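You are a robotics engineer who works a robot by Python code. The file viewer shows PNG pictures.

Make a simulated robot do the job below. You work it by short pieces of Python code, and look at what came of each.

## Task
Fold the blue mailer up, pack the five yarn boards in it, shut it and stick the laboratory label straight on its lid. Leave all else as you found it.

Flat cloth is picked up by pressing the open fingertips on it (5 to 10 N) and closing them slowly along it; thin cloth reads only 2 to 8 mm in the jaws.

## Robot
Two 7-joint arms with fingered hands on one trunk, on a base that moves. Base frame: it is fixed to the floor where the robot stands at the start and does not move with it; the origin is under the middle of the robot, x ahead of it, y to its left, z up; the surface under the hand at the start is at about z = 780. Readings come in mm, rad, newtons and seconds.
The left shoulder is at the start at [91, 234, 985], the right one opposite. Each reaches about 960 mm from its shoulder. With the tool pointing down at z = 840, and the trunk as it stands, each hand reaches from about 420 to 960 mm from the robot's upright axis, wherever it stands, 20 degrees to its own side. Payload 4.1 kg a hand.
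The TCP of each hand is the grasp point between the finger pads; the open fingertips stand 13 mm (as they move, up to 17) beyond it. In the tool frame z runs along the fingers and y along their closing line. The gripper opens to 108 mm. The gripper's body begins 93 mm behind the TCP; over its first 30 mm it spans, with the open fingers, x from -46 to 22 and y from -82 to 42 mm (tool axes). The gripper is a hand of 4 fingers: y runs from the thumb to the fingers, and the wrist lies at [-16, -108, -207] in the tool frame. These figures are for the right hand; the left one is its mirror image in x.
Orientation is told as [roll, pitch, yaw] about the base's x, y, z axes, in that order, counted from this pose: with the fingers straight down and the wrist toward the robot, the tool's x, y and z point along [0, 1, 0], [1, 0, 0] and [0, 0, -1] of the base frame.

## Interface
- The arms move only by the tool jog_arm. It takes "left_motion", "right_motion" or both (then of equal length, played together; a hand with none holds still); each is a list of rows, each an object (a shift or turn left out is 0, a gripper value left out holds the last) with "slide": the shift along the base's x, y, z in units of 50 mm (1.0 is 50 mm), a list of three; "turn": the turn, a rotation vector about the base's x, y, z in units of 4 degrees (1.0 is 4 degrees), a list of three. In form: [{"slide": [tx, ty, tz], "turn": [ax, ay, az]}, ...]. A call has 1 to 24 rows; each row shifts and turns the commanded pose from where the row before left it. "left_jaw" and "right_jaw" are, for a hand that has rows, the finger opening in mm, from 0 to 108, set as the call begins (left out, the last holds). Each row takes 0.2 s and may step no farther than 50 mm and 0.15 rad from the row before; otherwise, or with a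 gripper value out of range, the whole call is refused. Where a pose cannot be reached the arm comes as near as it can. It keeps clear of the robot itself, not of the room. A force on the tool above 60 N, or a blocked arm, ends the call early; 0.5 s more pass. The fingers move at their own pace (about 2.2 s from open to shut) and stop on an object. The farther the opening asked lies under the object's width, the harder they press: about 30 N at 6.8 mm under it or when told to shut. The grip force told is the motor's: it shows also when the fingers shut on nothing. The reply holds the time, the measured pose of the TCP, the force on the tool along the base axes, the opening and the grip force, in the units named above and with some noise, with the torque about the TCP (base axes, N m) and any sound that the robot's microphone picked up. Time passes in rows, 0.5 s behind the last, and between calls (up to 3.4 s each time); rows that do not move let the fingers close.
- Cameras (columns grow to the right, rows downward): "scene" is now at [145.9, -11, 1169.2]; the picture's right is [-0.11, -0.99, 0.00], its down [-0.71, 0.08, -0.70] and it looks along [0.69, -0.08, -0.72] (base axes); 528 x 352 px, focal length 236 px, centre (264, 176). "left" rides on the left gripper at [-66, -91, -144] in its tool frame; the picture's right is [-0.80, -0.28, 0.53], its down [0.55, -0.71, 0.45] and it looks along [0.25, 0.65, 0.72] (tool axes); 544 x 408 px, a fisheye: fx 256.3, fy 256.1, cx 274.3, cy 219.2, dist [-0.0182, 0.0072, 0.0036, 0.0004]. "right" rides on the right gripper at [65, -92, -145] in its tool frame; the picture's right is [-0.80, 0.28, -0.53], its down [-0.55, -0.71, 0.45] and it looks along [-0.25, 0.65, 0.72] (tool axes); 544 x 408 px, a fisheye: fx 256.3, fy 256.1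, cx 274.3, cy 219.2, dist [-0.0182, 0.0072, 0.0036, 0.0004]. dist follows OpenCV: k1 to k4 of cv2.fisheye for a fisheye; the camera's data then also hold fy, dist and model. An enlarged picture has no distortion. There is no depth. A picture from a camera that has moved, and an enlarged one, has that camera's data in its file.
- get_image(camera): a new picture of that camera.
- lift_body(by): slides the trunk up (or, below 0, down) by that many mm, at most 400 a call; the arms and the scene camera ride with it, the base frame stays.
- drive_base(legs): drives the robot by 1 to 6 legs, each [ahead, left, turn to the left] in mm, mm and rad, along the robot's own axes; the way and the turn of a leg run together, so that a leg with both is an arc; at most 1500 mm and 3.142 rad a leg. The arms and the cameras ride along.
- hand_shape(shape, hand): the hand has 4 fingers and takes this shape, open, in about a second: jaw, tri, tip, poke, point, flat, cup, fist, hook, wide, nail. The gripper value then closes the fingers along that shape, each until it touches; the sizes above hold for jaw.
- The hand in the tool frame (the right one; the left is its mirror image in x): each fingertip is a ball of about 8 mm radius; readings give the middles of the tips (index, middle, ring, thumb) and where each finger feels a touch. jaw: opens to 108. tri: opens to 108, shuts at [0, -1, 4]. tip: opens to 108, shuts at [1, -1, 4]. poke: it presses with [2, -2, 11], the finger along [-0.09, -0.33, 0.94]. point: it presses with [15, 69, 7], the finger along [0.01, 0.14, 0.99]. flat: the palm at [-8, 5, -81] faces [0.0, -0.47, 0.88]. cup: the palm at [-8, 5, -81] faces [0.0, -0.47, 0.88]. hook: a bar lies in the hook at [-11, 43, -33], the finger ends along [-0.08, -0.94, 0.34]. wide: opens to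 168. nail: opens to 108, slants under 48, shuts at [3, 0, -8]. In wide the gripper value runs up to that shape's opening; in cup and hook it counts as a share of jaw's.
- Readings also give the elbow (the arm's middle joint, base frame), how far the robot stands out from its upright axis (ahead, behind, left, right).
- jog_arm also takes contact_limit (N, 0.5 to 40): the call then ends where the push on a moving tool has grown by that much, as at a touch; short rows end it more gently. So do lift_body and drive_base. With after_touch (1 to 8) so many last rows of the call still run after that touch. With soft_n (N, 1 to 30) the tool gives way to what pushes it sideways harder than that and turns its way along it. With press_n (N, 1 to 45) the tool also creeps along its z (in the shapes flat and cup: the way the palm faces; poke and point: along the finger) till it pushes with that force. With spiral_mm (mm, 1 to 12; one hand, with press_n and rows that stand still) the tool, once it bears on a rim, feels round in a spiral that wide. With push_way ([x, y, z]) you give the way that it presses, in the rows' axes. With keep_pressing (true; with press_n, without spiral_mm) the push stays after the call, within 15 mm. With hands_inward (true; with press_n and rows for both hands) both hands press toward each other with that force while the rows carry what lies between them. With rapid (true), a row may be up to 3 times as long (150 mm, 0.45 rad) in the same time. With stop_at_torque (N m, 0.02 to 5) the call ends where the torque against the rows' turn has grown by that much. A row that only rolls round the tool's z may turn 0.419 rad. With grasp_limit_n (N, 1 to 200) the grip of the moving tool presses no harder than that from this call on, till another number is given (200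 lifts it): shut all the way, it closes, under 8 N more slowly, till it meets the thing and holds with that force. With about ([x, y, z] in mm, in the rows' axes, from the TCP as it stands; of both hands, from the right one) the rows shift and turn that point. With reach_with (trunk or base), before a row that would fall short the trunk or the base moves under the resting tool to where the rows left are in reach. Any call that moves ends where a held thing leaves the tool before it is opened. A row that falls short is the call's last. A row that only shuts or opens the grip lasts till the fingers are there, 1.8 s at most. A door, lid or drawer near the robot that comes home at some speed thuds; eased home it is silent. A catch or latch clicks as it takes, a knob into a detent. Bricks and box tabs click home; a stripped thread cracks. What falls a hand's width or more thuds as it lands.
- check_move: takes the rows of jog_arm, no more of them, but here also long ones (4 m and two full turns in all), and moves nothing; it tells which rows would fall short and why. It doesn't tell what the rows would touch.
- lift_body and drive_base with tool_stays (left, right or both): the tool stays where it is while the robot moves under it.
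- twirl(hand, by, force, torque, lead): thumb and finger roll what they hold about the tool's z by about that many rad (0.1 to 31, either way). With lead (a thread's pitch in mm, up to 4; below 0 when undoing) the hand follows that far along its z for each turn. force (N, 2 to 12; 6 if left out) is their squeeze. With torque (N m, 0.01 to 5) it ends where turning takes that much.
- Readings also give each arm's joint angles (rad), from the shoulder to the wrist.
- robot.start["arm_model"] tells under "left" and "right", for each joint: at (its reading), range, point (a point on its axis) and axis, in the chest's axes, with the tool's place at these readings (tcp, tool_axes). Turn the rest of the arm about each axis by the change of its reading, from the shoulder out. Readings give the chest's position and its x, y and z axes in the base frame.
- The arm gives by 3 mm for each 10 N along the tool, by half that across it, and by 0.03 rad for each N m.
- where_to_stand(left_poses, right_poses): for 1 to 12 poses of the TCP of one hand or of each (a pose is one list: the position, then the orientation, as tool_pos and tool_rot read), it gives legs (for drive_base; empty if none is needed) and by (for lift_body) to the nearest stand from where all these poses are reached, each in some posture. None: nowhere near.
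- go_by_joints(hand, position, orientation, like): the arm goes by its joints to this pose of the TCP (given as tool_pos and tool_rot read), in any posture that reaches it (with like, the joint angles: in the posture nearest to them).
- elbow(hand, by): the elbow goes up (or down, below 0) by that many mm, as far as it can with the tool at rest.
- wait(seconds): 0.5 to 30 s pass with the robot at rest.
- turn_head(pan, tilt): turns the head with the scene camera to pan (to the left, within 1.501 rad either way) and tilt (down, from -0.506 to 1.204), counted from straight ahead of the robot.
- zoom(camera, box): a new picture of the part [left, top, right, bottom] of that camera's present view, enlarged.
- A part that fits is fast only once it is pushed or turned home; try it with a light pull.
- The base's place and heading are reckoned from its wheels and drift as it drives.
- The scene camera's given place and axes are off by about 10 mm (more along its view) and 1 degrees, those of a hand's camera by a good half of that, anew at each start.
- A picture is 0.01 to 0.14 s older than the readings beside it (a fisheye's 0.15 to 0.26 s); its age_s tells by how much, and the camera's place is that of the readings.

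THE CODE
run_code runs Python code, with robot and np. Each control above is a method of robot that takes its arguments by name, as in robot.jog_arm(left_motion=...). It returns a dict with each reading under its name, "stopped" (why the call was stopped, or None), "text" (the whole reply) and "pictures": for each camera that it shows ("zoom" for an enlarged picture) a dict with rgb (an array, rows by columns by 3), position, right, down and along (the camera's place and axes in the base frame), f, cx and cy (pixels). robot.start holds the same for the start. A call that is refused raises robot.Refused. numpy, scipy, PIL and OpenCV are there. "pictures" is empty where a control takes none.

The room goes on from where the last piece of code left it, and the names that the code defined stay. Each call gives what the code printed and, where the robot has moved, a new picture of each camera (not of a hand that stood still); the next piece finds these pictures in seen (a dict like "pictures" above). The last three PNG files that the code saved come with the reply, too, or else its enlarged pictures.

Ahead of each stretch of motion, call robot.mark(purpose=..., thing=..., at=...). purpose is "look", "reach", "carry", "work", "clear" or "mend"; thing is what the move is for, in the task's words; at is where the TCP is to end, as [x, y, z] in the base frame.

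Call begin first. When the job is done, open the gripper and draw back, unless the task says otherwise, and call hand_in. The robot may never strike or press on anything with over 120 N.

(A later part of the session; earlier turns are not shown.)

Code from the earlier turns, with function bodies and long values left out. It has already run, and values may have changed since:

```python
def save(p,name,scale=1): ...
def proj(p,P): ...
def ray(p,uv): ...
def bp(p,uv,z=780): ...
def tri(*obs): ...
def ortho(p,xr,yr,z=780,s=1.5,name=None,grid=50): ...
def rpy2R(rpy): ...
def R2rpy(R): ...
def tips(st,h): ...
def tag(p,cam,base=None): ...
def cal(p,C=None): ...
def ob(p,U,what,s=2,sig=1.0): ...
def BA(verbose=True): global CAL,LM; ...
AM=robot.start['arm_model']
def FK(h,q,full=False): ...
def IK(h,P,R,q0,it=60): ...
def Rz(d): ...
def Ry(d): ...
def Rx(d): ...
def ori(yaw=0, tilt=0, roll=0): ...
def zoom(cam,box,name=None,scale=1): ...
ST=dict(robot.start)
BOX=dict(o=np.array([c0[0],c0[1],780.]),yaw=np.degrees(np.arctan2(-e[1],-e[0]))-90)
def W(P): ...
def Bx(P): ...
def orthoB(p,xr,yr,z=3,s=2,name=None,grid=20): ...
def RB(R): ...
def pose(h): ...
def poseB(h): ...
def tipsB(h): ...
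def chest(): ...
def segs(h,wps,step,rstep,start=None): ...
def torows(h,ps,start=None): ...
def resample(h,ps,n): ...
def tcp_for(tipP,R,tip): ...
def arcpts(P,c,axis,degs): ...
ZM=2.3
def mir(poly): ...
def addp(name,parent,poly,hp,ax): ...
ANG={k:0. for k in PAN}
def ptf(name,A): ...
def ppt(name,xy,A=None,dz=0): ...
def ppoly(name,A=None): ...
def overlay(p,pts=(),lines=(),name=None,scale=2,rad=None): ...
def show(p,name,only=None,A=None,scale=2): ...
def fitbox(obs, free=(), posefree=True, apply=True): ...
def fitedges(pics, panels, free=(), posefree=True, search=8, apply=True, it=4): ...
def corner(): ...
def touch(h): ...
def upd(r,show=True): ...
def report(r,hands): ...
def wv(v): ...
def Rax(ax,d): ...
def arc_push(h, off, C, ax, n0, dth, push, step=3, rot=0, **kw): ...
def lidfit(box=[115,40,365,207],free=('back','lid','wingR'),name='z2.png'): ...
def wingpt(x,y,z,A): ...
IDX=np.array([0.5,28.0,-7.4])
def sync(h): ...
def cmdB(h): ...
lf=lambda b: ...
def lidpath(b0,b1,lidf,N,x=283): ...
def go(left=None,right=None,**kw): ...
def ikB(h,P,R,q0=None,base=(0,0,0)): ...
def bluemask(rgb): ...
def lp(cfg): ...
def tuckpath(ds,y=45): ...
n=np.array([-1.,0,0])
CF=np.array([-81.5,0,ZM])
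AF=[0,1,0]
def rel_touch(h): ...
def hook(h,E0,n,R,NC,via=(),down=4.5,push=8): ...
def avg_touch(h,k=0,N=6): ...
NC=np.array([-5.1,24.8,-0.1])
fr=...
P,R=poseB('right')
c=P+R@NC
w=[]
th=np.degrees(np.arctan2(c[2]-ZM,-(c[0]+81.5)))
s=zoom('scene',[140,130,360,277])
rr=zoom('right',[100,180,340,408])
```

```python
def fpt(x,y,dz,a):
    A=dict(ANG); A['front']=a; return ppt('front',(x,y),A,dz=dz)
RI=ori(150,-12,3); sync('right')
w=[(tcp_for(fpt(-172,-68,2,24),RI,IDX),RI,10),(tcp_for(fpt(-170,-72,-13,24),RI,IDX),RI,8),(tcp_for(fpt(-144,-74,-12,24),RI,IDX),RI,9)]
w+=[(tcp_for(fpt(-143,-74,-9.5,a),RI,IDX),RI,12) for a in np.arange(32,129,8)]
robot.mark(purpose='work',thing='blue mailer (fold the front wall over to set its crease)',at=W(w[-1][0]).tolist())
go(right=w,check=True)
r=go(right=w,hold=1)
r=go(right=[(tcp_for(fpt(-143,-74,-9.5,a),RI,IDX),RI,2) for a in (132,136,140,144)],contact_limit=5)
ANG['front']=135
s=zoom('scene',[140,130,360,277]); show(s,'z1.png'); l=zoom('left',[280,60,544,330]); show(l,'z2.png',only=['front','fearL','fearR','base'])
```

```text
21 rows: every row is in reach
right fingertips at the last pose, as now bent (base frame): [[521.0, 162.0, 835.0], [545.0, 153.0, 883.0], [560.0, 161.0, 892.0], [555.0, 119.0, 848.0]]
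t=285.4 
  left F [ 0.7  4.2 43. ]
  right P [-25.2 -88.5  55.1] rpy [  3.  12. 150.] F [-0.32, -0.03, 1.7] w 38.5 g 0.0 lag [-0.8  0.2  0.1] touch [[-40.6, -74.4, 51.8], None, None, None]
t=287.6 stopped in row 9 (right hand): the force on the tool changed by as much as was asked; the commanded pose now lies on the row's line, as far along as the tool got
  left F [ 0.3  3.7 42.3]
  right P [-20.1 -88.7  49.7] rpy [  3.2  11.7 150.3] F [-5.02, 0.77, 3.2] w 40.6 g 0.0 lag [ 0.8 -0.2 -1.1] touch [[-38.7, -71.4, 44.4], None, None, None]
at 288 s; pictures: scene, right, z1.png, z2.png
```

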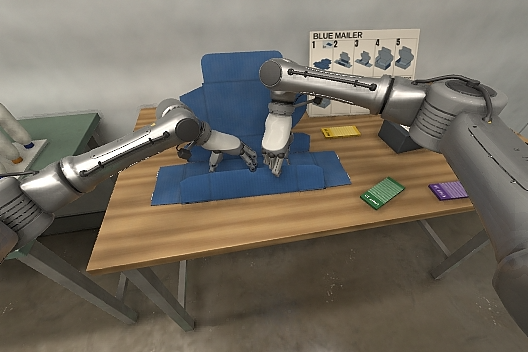

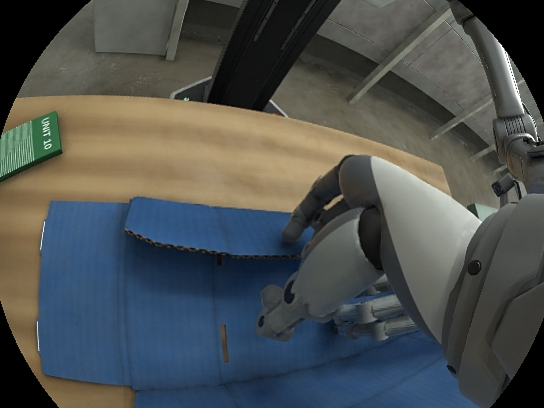

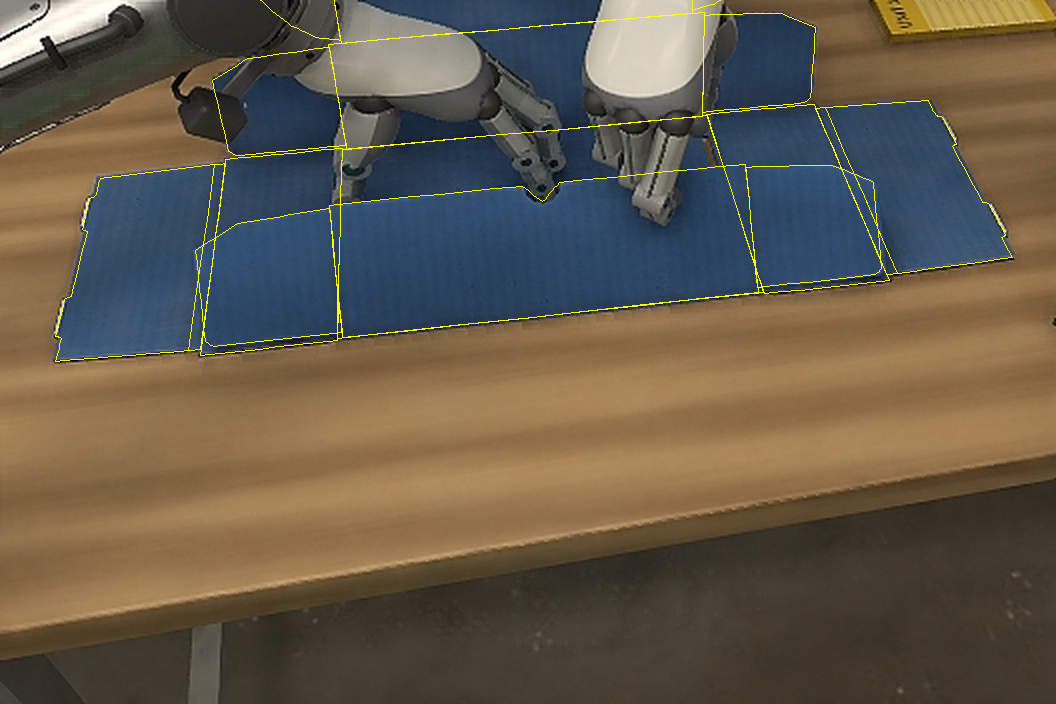

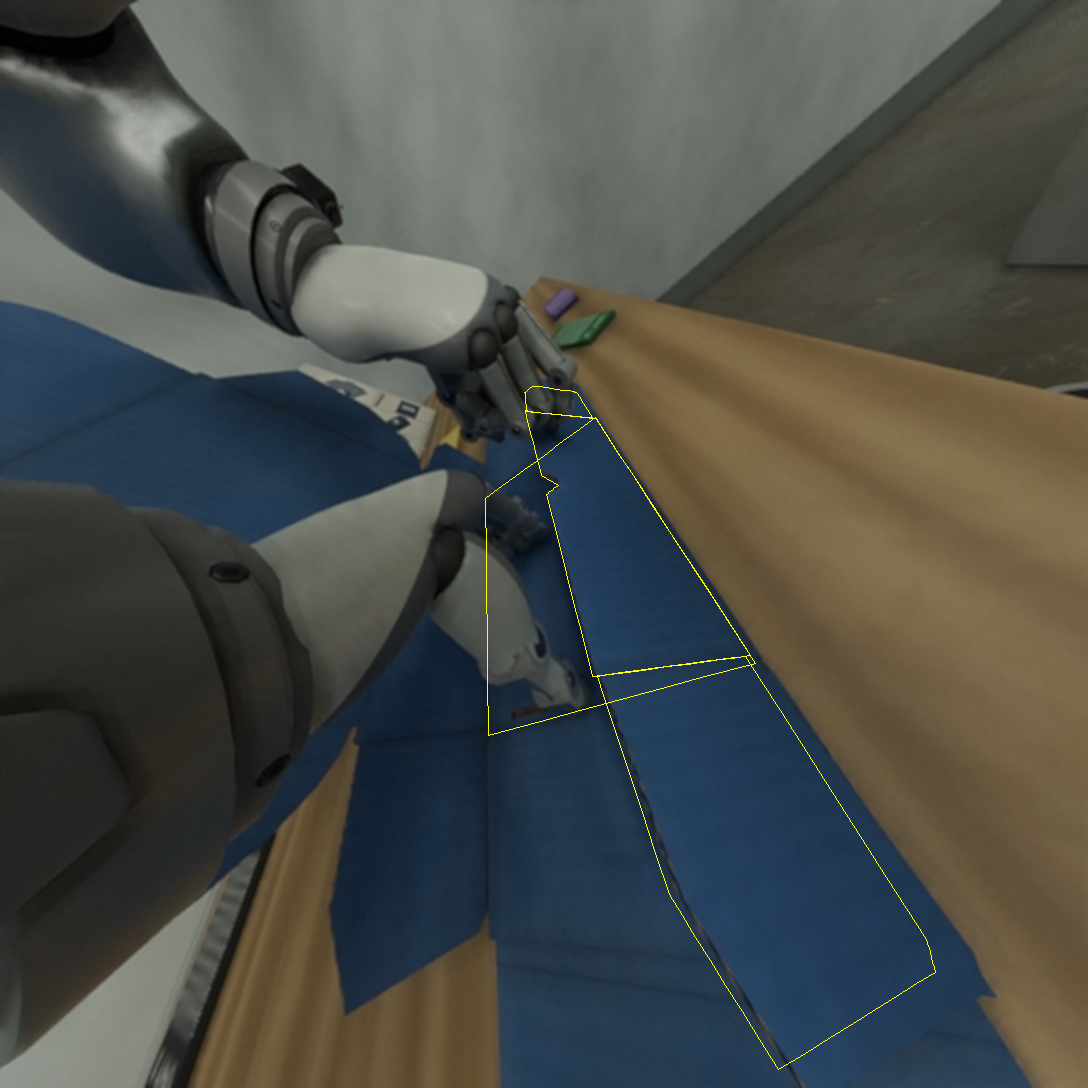

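```python
r=upd(robot.wait(seconds=28),False); report(r,['right'])
sync('right')
w=[(tcp_for(fpt(-143,-74,-9.5,a),RI,IDX),RI,12) for a in np.arange(126,69,-8)]+[(tcp_for(fpt(-150,-76,-12,68),RI,IDX)+[0,0,30],RI,15)]
robot.mark(purpose='clear',thing='blue mailer (let the front wall spring up)',at=W(w[-1][0]).tolist())
r=go(right=w)
ANG['front']=85
s=zoom('scene',[140,130,360,277]); l=zoom('left',[280,60,544,330]); rr=zoom('right',[60,150,340,408])
fitedges([s],['inL','inR','outL','outR'],search=8,it=5,apply=False)
show(s,'z1.png'); show(l,'z2.png',only=['front','fearL','fearR','base']); show(rr,'z3.png',only=['front','fearR','base','outR','inR'])
```

```text
t=318.5 
  left F [ 1.7  3.8 41.8]
  right P [-20.3 -87.5  52.4] rpy [  3.1  11.8 150.2] F [-2.32, -0.81, 3.3] w 39.9 g 0.1 lag [ 1.  -1.4 -3.8] touch [[-38.2, -71.7, 46.9], None, None, None]
t=321.4 
  left F [ 1.1  4.2 44. ]
  right P [-92.5 -91.6  87.7] rpy [  2.8  12.3 150. ] F [-0.33, 0.51, -0.4] w 40.4 g 0.1 lag [-0.7  1.2  2.2] touch None
shift [0.39, 0.2, 0.01] {} n [68] rms 0.94
at 322 s; pictures: scene, right, z1.png, z2.png, z3.png
```

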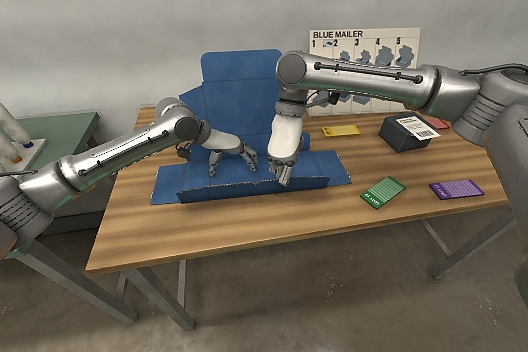

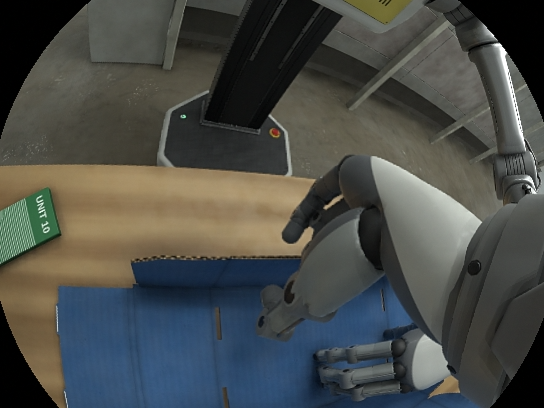

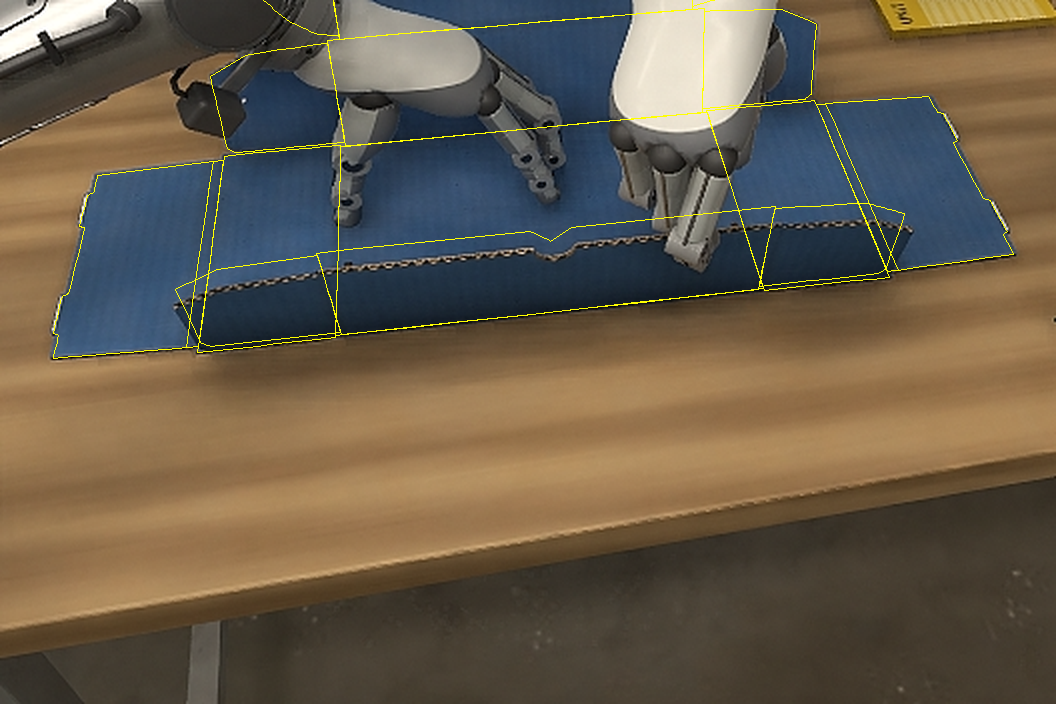

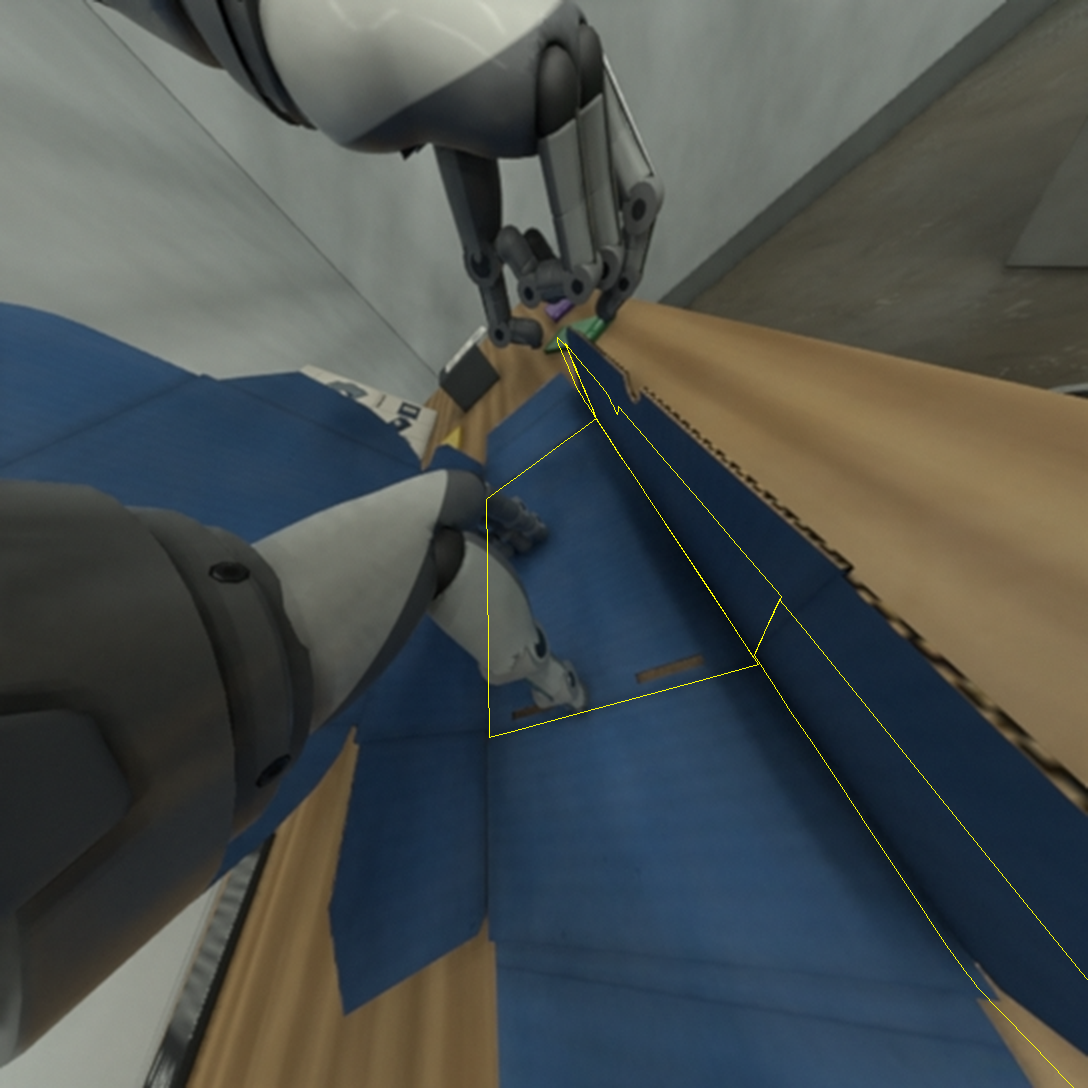

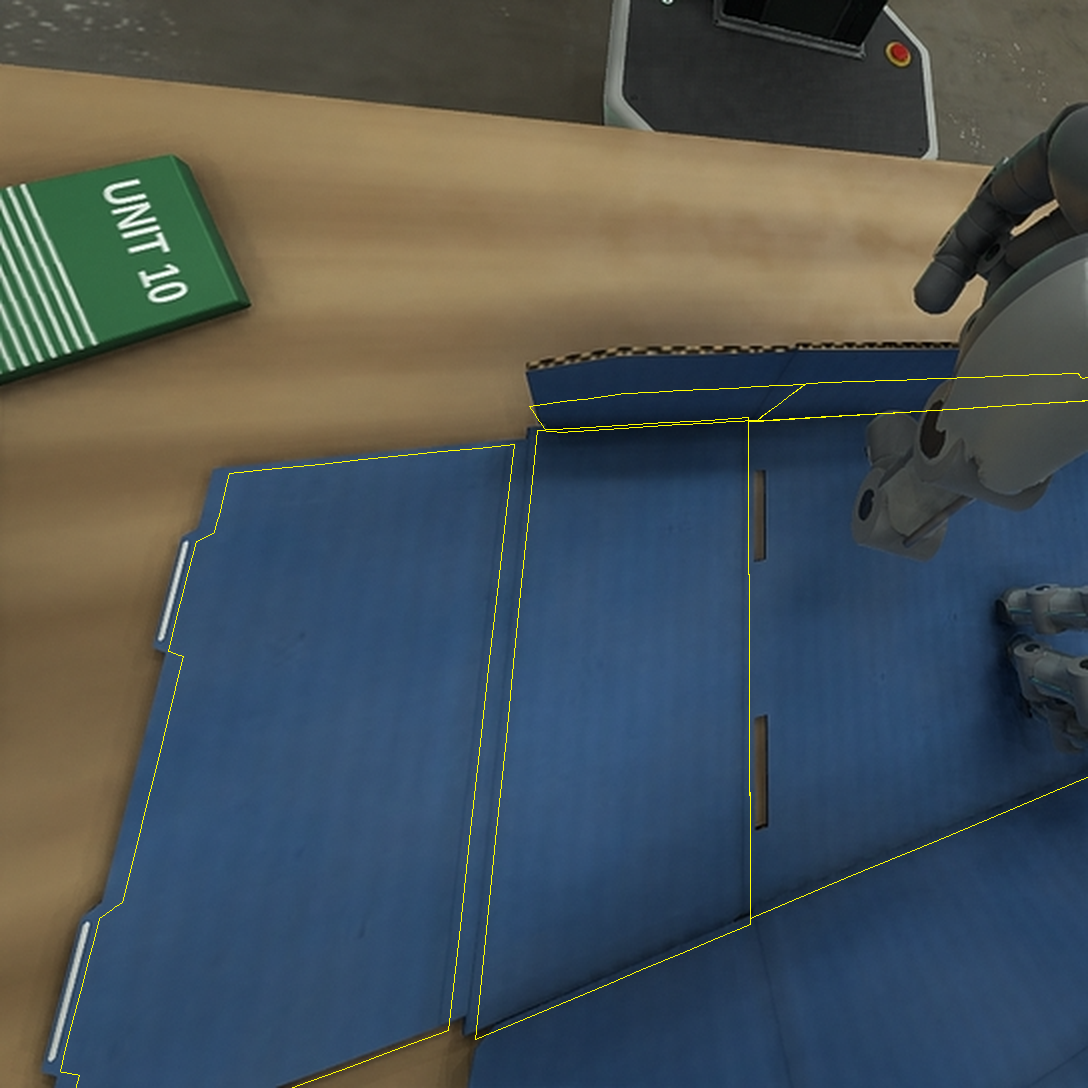

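```python
ANG['front']=74
fitbox([(l,(848,571),'front',(-158.3,122.3)),(s,(175,307),'fearL',(-140,199)),(s,(912,230),'fearR',(-140,-199)),(rr,(527,366),'fearR',(-140,-199)),(rr,(795,347),'front',(-158.3,-122.3))],free=['front'],posefree=False)
IDO=np.array([-0.7,61.5,2.5])
def earpt(ear,h_,r_,dz,wall,e):
    A=dict(ANG); fr=ear[0]=='f'; A['front' if fr else 'back']=wall; A[ear]=e
    return ppt(ear,((-1 if fr else 1)*(81.5+h_),(1 if ear[-1]=='L' else -1)*(122.3+r_)),A,dz=dz)
RE=ori(108,-5); sync('right')
cfg=[(74,0,-14),(86,6,-9.5),(95,16,-9.5),(95,30,-9.5),(93,45,-9.5),(90,60,-9.5),(86,75,-9.5),(80,90,-9.5),(74,105,-9.5),(68,120,-9.5),(62,135,-9.5)]
pts=[earpt('fearR',47,54,dz,wa,e) for wa,e,dz in cfg]; print(np.round(pts).tolist())
P0=pts[0]
w0=[(tcp_for([-118,-120,105],ori(130,-8),IDO),ori(130,-8),25),(tcp_for([P0[0]-6,P0[1],92],RE,IDO),RE,25),(tcp_for(P0+[-4,0,0],RE,IDO),RE,15)]
w1=[(tcp_for(p,RE,IDO),RE,12) for p in pts]
robot.mark(purpose='reach',thing='blue mailer (front right ear)',at=W(w0[-1][0]).tolist())
go(right=w0+w1,check=True)
r=go(right=w0,right_jaw=108)
print(ST['right_fingertips'],tipsB('right'))
robot.mark(purpose='work',thing='blue mailer (fold the front right ear in)',at=W(w1[-1][0]).tolist())
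r=go(right=w1,hold=1)
ANG.update(front=62,fearR=135)
s=zoom('scene',[200,130,350,230]); show(s,'z1.png',only=['front','fearR']); l=zoom('left',[260,60,440,240]); show(l,'z2.png',only=['front','fearR'])
```

```text
shift [-0.0, -0.0, 0.0] {'front': 74.8} res [2.7, 0.4, 1.0, 4.4, 4.4]
[[-108.0, -176.0, 44.0], [-89.0, -177.0, 49.0], [-72.0, -177.0, 49.0], [-59.0, -174.0, 47.0], [-48.0, -167.0, 48.0], [-39.0, -158.0, 49.0], [-35.0, -145.0, 53.0], [-36.0, -132.0, 58.0], [-42.0, -118.0, 63.0], [-51.0, -104.0, 65.0], [-64.0, -91.0, 65.0]]
32 rows: every row is in reach
right fingertips at the last pose, as now bent (base frame): [[497.0, 119.0, 858.0], [506.0, 91.0, 904.0], [523.0, 86.0, 913.0], [494.0, 64.0, 864.0]]
t=324.4 
  left F [ 1.9  4.1 41.8]
  right P [ -93.  -235.5   50.8] rpy [  0.    4.9 107.8] F [0.12, -0.28, 0.4] w 101.1 g 0.0 lag [-0.7  0.9  0.7] touch None
[[-0.2, 60.9, 2.8], [-9.6, -3.7, -51.4], [-25.9, -8.2, -59.5], [-6.9, -61.7, 2.1]] [[-111.2 -177.8   42.8]
 [ -84.1 -231.8  102.3]
 [ -67.4 -230.5  110.8]
 [ -67.6 -292.1   54. ]]
t=329.3 
  left F [-0.2  5.3 40.9]
  right P [ -46.1 -149.7   74.2] rpy [ -0.1   5.  107.8] F [0.86, -0.72, -0.3] w 98.3 g 0.1 lag [ 0.3  0.6 -1.5] touch [[-67.5, -96.6, 65.1], None, None, None]
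at 330 s; pictures: scene, right, z1.png, z2.png
```

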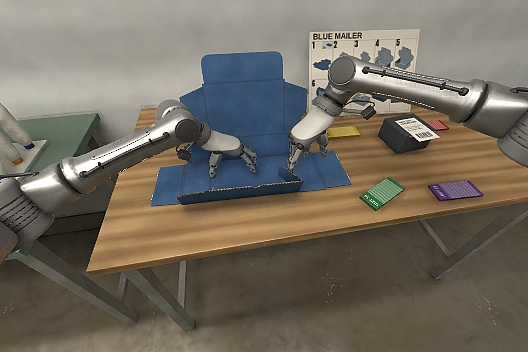

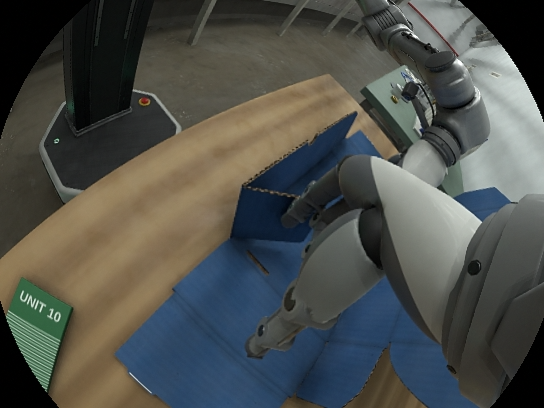

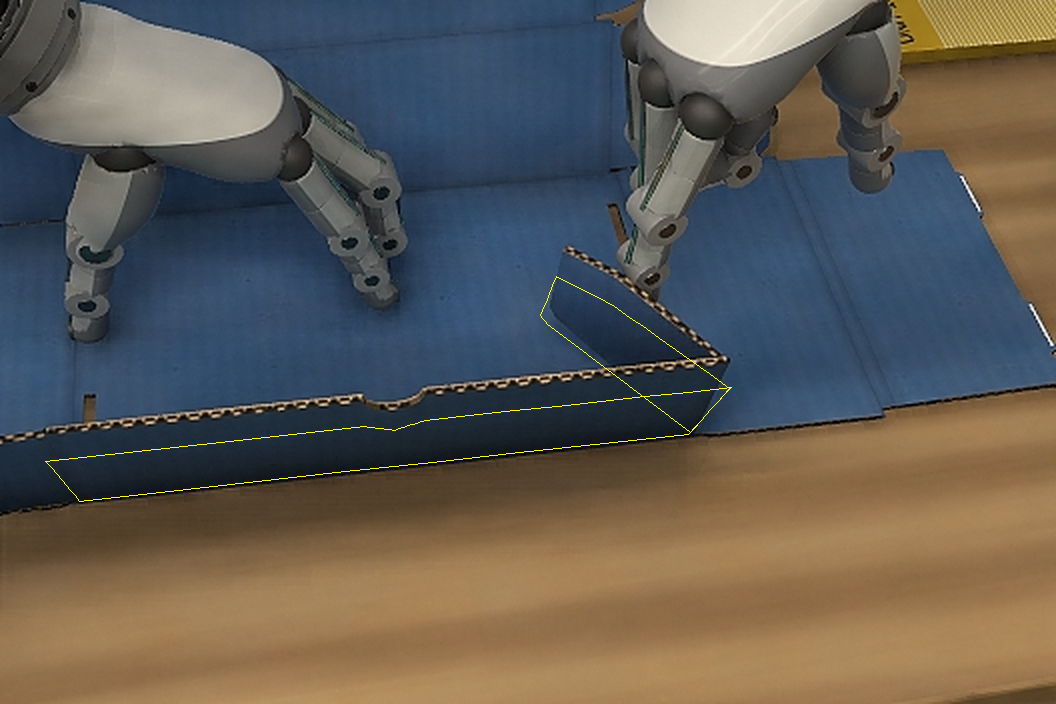

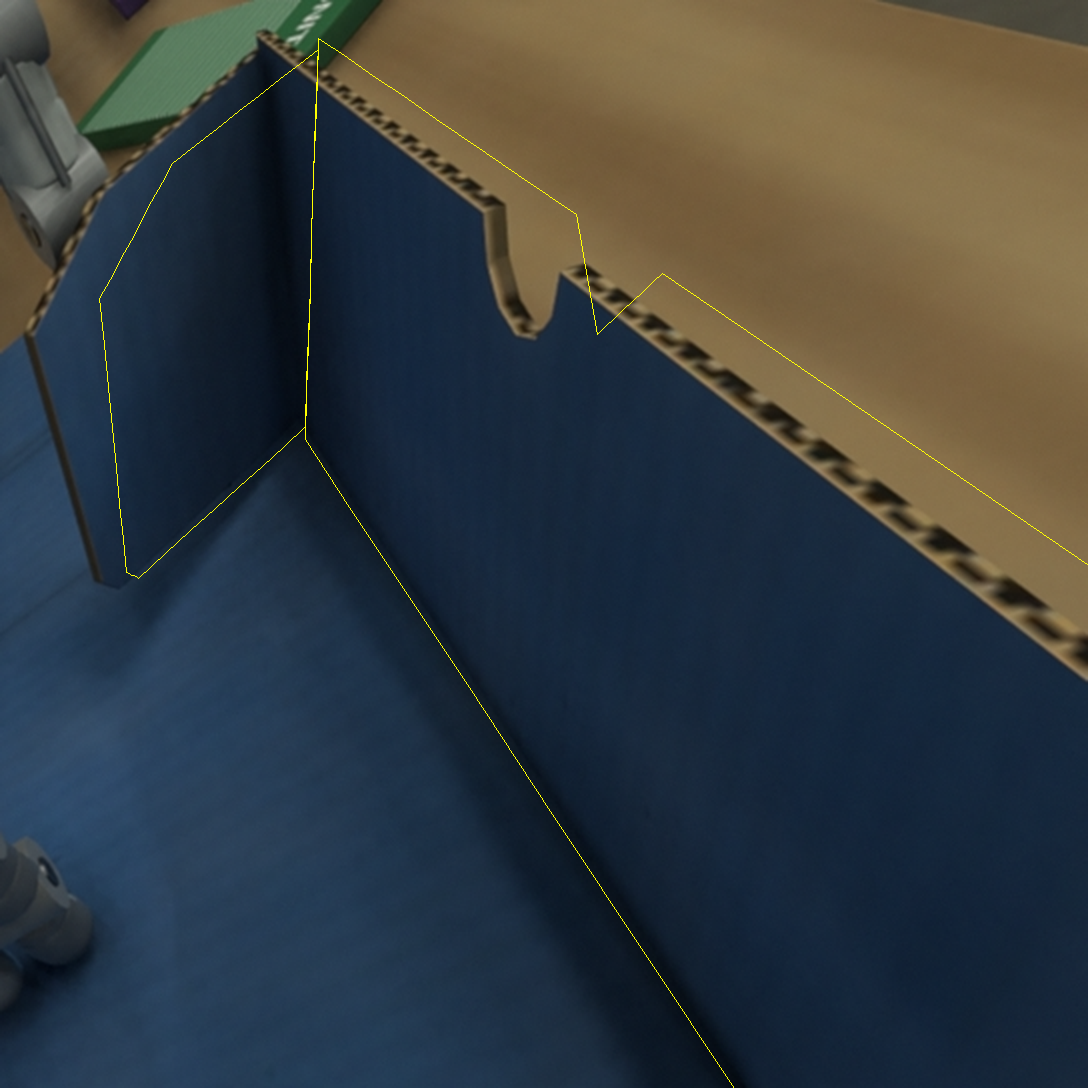

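```python
pics={}
for c in ['scene','left','right']:
    r=robot.get_image(camera=c); pics[c]=r['pictures'][c]; tag(pics[c],c)
    show(pics[c],c+'.png')
print(ST.keys())
```

```text
dict_keys(['stopped', 'text', 'clock', 'left_tool_pos', 'left_tool_rot', 'left_ft_force', 'left_ft_torque', 'left_width', 'left_grasp_force', 'left_shape', 'left_fingertips', 'left_joint angles', 'left_elbow', 'right_tool_pos', 'right_tool_rot', 'right_ft_force', 'right_ft_torque', 'right_width', 'right_grasp_force', 'right_shape', 'right_fingertips', 'right_joint angles', 'right_elbow', 'trunk travel left (down, up)', 'robot x, y, heading', 'stands out', 'chest position', 'chest axes', 'head pan, tilt', 'pictures', 'arm_model', "left joints allow a turn about the tool's z of", 'stopped in row 8 (left hand)', "right joints allow a turn about the tool's z of", 'left_still pressing with', 'stopped in row 9 (right hand)', 'stopped in row 7 (right hand)', 'right hand out of reach, approached as far as the arm can', 'left hand out of reach, approached as far as the arm can', 'stopped in row 6 (right hand)', 'left_touch', 'right_touch'])
at 333 s; pictures: scene.png, left.png, right.png
```

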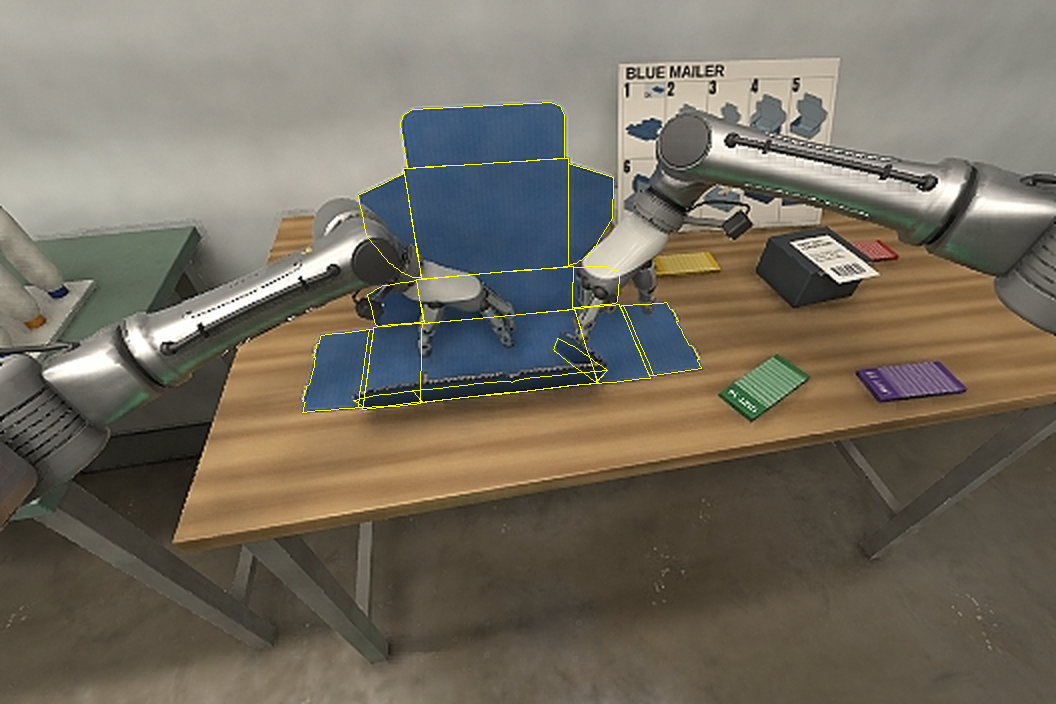

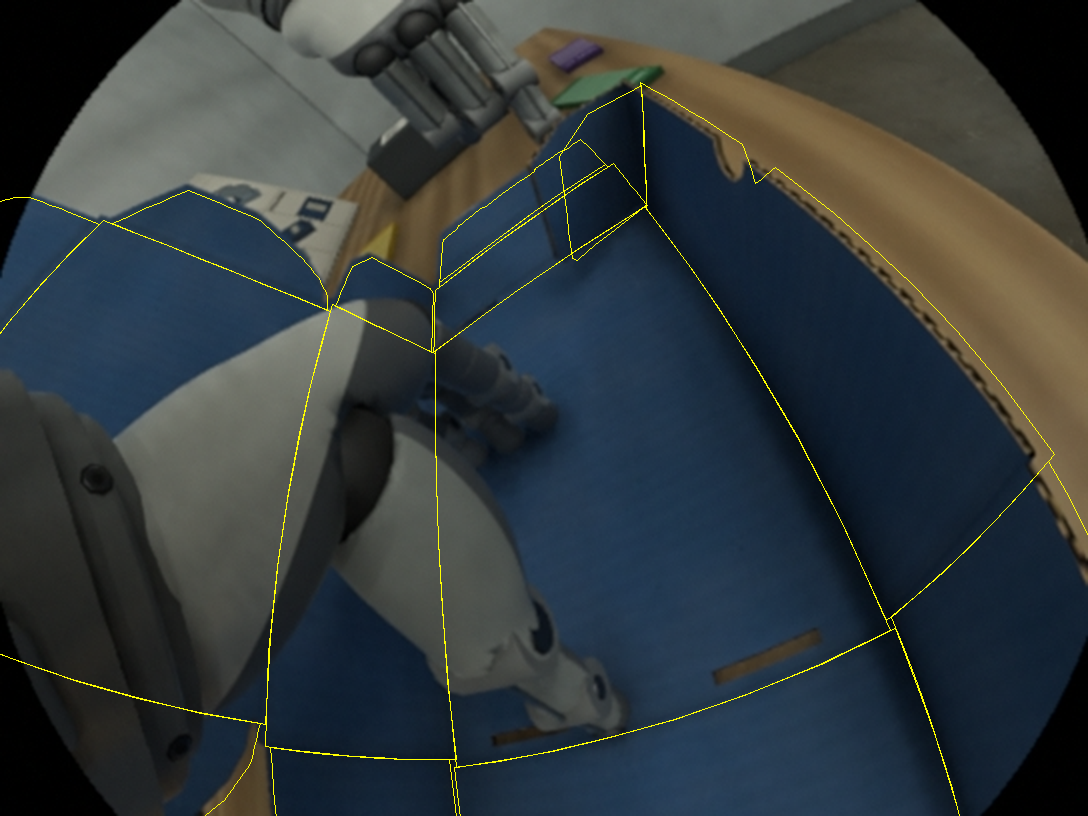

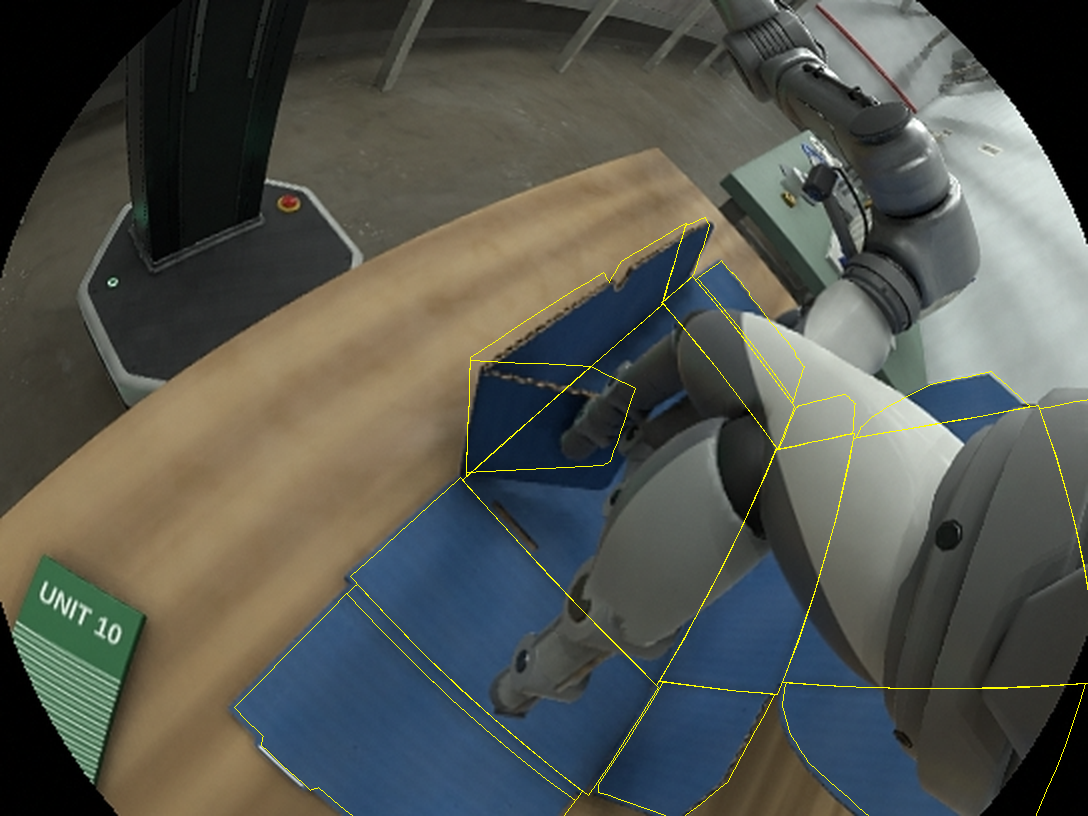

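```python
print(poseB('right'), cmdB('right'), tipsB('right'))
print(ST['right_joint angles'], ST['left_joint angles'])
print(AM['right']['range'])
z=zoom('right',[200,140,360,260],'z1.png',1)
z2=zoom('left',[230,20,400,150],'z2.png',1)
print(z['rgb'].shape)
```

```text
(array([ -46.1, -149.7,   74.2]), array([[-1. , -0.3,  0. ],
       [-0.3,  0.9, -0.1],
       [-0. , -0.1, -1. ]])) (array([ -45.7, -149.1,   72.7]), array([[-1. , -0.3,  0. ],
       [-0.3,  0.9, -0.1],
       [ 0. , -0.1, -1. ]])) [[ -60.7 -102.9   65.6]
 [ -37.3 -146.   125.7]
 [ -20.6 -144.6  134.2]
 [ -20.7 -206.3   77.5]]
[1.216, 1.026, -1.098, 1.719, 1.993, -1.286, -1.035] [1.045, 0.627, -0.97, 1.641, 1.435, -1.051, -0.391]
[[-1.15192, 2.96706], [-0.40143, 2.56563], [-2.56563, 2.56563], [0.03491, 2.51327], [-2.86234, 2.86234], [-2.00713, 2.00713], [-3.00197, 3.00197]]
(544, 544, 3)
at 336 s; pictures: z1.png, z2.png
```

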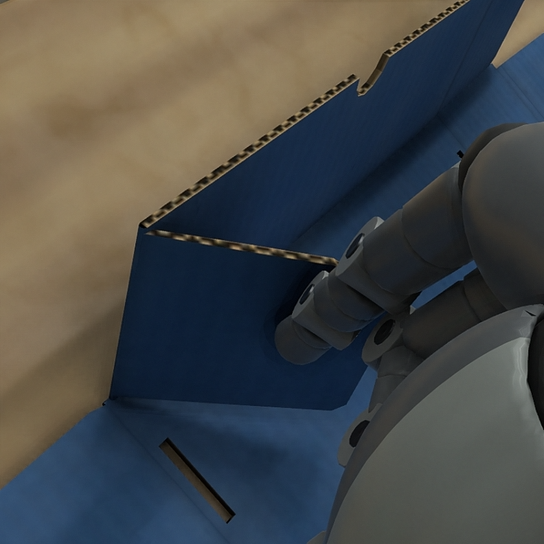

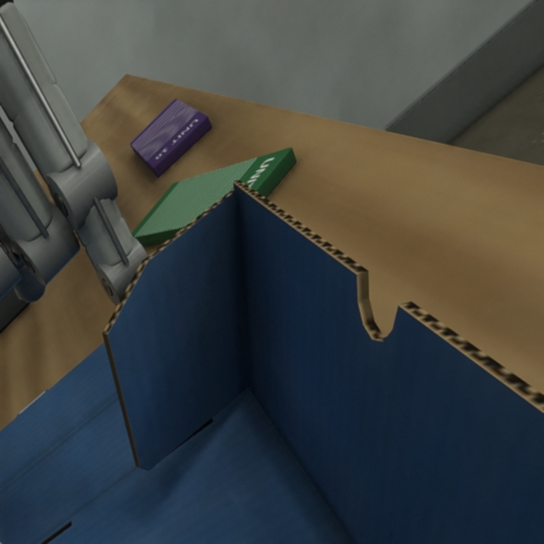

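```python
def d2(u): return (2*u[0],2*u[1])
obs=[(z,d2((141,226)),'front',(-158.3,-122.3)),(z,d2((108,400)),'front',(-81.5,-122.3)),(z,d2((335,410)),'fearR',(-84.5,-195)),(z,d2((355,76)),'front',(-158.3,-11)),
(z2,d2((237,183)),'front',(-158.3,-122.3)),(z2,d2((250,389)),'front',(-81.5,-122.3,1.2)),(z2,d2((106,333)),'fearR',(-140,-199)),(z2,d2((138,467)),'fearR',(-88,-199)),(z2,d2((148,258)),'fearR',(-152.8,-174.4)),(z2,d2((363,269)),'front',(-158.3,-11)),(z2,d2((405,303)),'front',(-158.3,11))]
fitbox(obs,free=['front','fearR'],posefree=False)
show(z,'z1.png',scale=1); show(z2,'z2.png',scale=1)
print(ST['right_width'],ST['right_fingertips'],ST['right_shape'],ST.get('right_touch'))
```

```text
shift [-0.0, -0.0, 0.0] {'front': 66.4, 'fearR': 127.7} res [6.4, 11.2, 4.9, 3.4, 7.4, 8.6, 4.2, 3.5, 6.8, 15.7, 12.9]
98.3 [[-0.3, 49.6, 4.3], [-9.6, -3.7, -51.4], [-25.9, -8.2, -59.5], [-6.9, -61.7, 2.1]] nail [[4.2, 57.7, 4.0], None, None, None]
at 336 s; pictures: z1.png, z2.png
```

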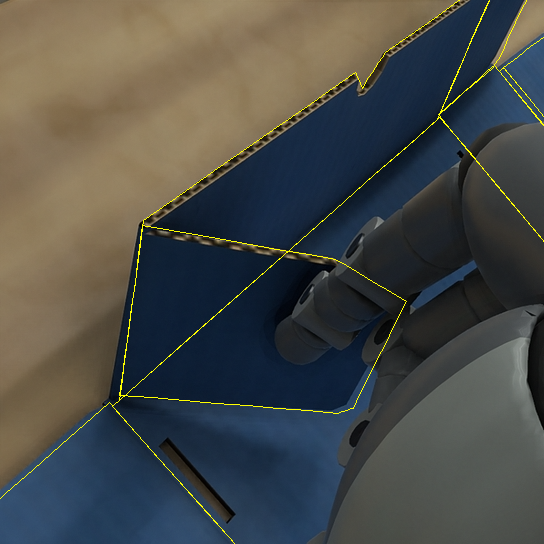

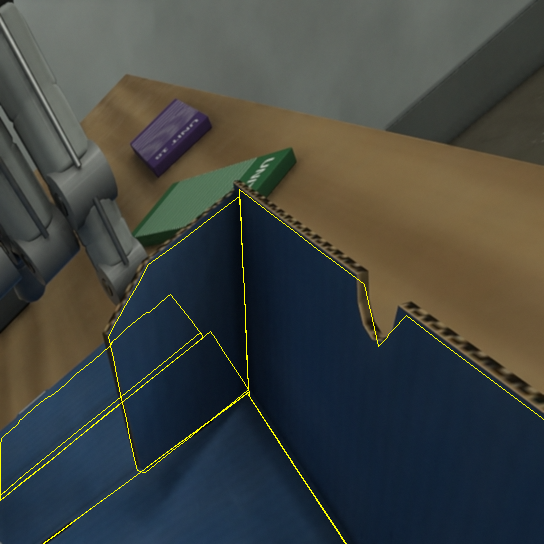

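```python
R_,t_=ptf('fearR',ANG); b=tipsB('right')[0]; print('ball in ear flat coords',R_.T@(b-t_), 'normal',R_[:,2])
print(np.round(Rz(-BOX['yaw'])@np.array(ST['right_ft_force']),2))
for w,e in [(76,0),(85,20),(93,40),(90,60),(82,90),(72,115),(66,130),(64,140)]:
    print(w,e,earpt('bearR',42,60,-9.5,w,e).round(1))
print('wingR',ppoly('wingR').round())
print('bearR',ppoly('bearR').round())
Rb=ori(55,8)
for w,e in [(76,-15),(93,40),(82,90),(64,140)]:
    P=tcp_for(earpt('bearR',42,60,-9.5,w,e),Rb,IDO); print(P.round(),ikB('right',P,Rb))
print(poseB('left'), tipsB('left'))
```

```text
ball in ear flat coords [-131.2 -169.3   -9.4] normal [-0.6  0.8 -0.2]
[ 0.9 -0.7 -0.3]
76 0 [ 100.9 -182.3   40.8]
85 20 [  73.6 -181.9   45.2]
93 40 [  48.1 -174.4   42.6]
90 60 [  34.3 -160.5   44.3]
82 90 [  27.9 -131.8   52.2]
72 115 [  38.9 -105.6   60.3]
66 130 [ 51.  -91.   61.8]
64 140 [ 58.7 -82.4  60.1]
wingR [[ 100. -114.   79.]
 [ 101. -129.   81.]
 [ 103. -143.   90.]
 [ 108. -157.  104.]
 [ 120. -182.  144.]
 [ 136. -182.  201.]
 [ 143. -114.  223.]]
bearR [[  82. -122.    5.]
 [  82. -195.    5.]
 [  83. -199.    9.]
 [  95. -199.   59.]
 [  98. -174.   72.]
 [  99. -122.   75.]]
[  80. -228.   31.] (array([ 1. ,  1. , -1. ,  1.5,  1.7, -0.8, -0.5]), 'err 0/0 margin 1.02(j4) elbow [-309. -457.  256.] wrist [  15. -348.  221.]')
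[  12. -224.   37.] (array([ 1. ,  1.2, -1. ,  1.8,  1.7, -0.7, -0.3]), 'err 0/0 margin 0.72(j4) elbow [-354. -499.  283.] wrist [ -52. -345.  226.]')
[  -8. -182.   46.] (array([ 1. ,  1.2, -1.1,  1.9,  1.5, -0.6, -0.1]), 'err 0/0 margin 0.59(j4) elbow [-350. -498.  294.] wrist [ -73. -302.  236.]')
[  23. -132.   54.] (array([ 1.1,  1.1, -1.2,  1.8,  1.4, -0.7, -0. ]), 'err 0/0 margin 0.66(j4) elbow [-310. -464.  287.] wrist [ -42. -253.  244.]')
(array([ 8.7, 55.3, 11.8]), array([[ 1. ,  0.1,  0. ],
       [ 0.1, -1. , -0. ],
       [ 0. ,  0. , -1. ]])) [[  7.4  -6.5   9.7]
 [ 27.7  -4.5  10.8]
 [ 43.7  -2.8  15.2]
 [  9.8 117.1   8.5]]
at 336 s; pictures: none, as the robot has not moved
```

```python
P,R=cmdB('right')
n=R_[:,2]
robot.mark(purpose='work',thing='front right ear of the mailer',at=W(P+10*n).tolist())
r=go(right=[(P+10*n,R,5)])
print(tipsB('right')[0])
Rb=ori(55,8)
w=[(tcp_for([-35,-118,64],ori(100,-3),IDO),ori(100,-3),20),
   (tcp_for([5,-160,62],ori(85,0),IDO),ori(85,0),28),
   (tcp_for([60,-212,54],ori(66,5),IDO),ori(66,5),35),
   (tcp_for([98,-220,46],Rb,IDO),Rb,25),
   (tcp_for([113,-207,42],Rb,IDO),Rb,15),
   (tcp_for([109,-186,41],Rb,IDO),Rb,12)]
robot.mark(purpose='reach',thing='back right ear of the mailer',at=W(w[-1][0]).tolist())
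r=go(right=w)
print(tipsB('right'),ST['right_width'])
```

```text
t=336.6 
  left F [ 2.5  5.2 42.3]
  right P [ -50.2 -142.2   71.4] rpy [ -0.1   5.  107.8] F [-0.09, -0.04, 1.7] w 100.0 g 0.1 lag [-1.2  1.  -1.1] touch [[-71.8, -87.7, 54.4], None, None, None]
[-66.4 -92.3  62. ]
t=340.1 
  left F [ 0.4  5.5 42.5]
  right P [  73.8 -237.1   35.2] rpy [ 0.  -8.3 54.8] F [0.2, 0.3, -0.2] w 105.5 g 0.1 lag [-0.5  1.4 -0.3] touch None
[[ 107.7 -188.6   41.2]
 [  75.3 -251.7   85.5]
 [  85.4 -265.7   92.9]
 [  44.4 -290.7   24.3]] 105.5
at 340 s; pictures: scene, right
```

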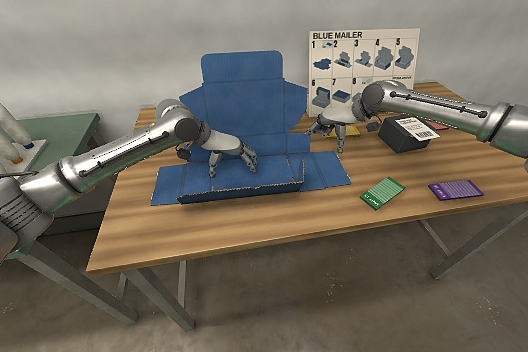

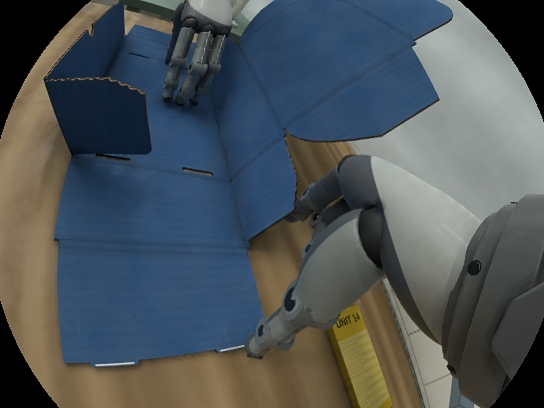

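```python
p=tag(seen['right'],'right')
ANG['front']=74; ANG['fearR']=74
obs=[(p,d2((45,80)),'front',(-158.3,-122.3)),(p,d2((71,153)),'front',(-81.5,-122.3)),(p,d2((151,151)),'fearR',(-86,-197)),(p,d2((146,95)),'fearR',(-140,-199)),
(p,d2((63,361)),'inR',(-75.7,-283)),(p,d2((55,239)),'outR',(-83,-202.5)),(p,d2((285,130)),'back',(158,-122.3)),(p,d2((250,245)),'bearR',(86,-197))]
fitbox(obs,free=['front','fearR','back'],posefree=True,apply=False)
fitbox(obs,free=['front','fearR'],posefree=False)
show(p,'r.png')
```

```text
shift [-1.56, -1.58, -0.24] {'front': 68.0, 'fearR': 78.6, 'back': 78.9} res [2.7, 3.5, 1.2, 2.4, 0.8, 1.5, 4.0, 4.0]
shift [-0.0, -0.0, -0.0] {'front': 66.5, 'fearR': 76.3} res [2.8, 5.0, 0.8, 2.7, 4.3, 2.5, 5.2, 6.4]
at 340 s; pictures: r.png
```

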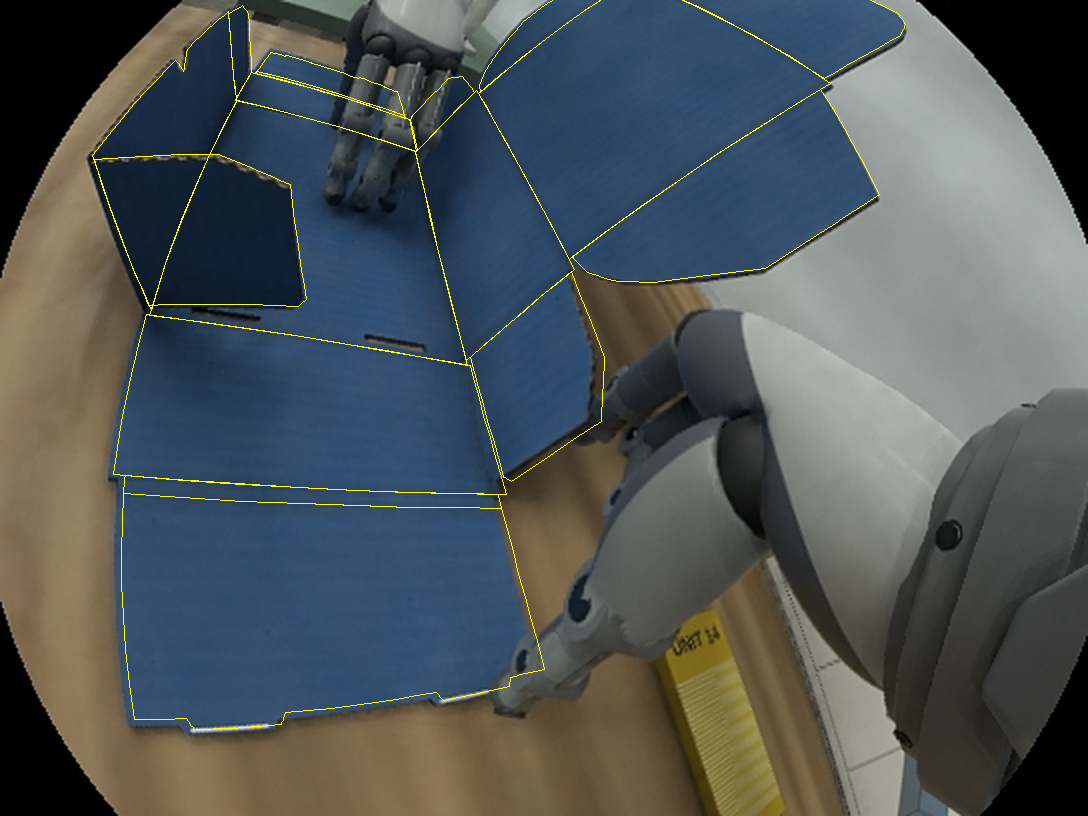

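```python
w=[]
for wl,e,hh,rr,yw,tl in [(78,0,36,62,55,5),(85,20,33,61,55,4),(91,40,32,60,55,3),(89,60,31,59,55,4),(85,78,30,58,55,6),(81,95,30,58,55,9),(77,112,30,58,55,12)]:
    Rb=ori(yw,tl); w.append((tcp_for(earpt('bearR',hh,rr,-9.5,wl,e),Rb,IDO),Rb,9))
robot.mark(purpose='work',thing='back right ear of the mailer',at=W(w[-1][0]).tolist())
r=go(right=w)
print(tipsB('right'),ST['right_fingertips'][0])
ANG['bearR']=110; ANG['back']=77
p=tag(seen['right'],'right'); show(p,'r.png',only=['back','bearR','fearR','base','lid'])
```

```text
t=344.2 
  left F [-13.6  10.8  43.8]
  right P [   1.4 -170.7   35.8] rpy [  0.5 -12.9  52.6] F [9.9, -27.2, 0.8] w 95.4 g 0.0 lag [-4.4 12.  -1.7] touch [[24.7, -130.7, 41.1], [16.9, -157.7, 130.9], None, None]
[[  27.1 -132.    41.1]
 [  -0.3 -189.2   84.7]
 [   9.5 -203.6   91.8]
 [ -29.4 -222.3   19.9]] [3.0, 46.4, 5.2]
at 344 s; pictures: scene, right, left, r.png
```

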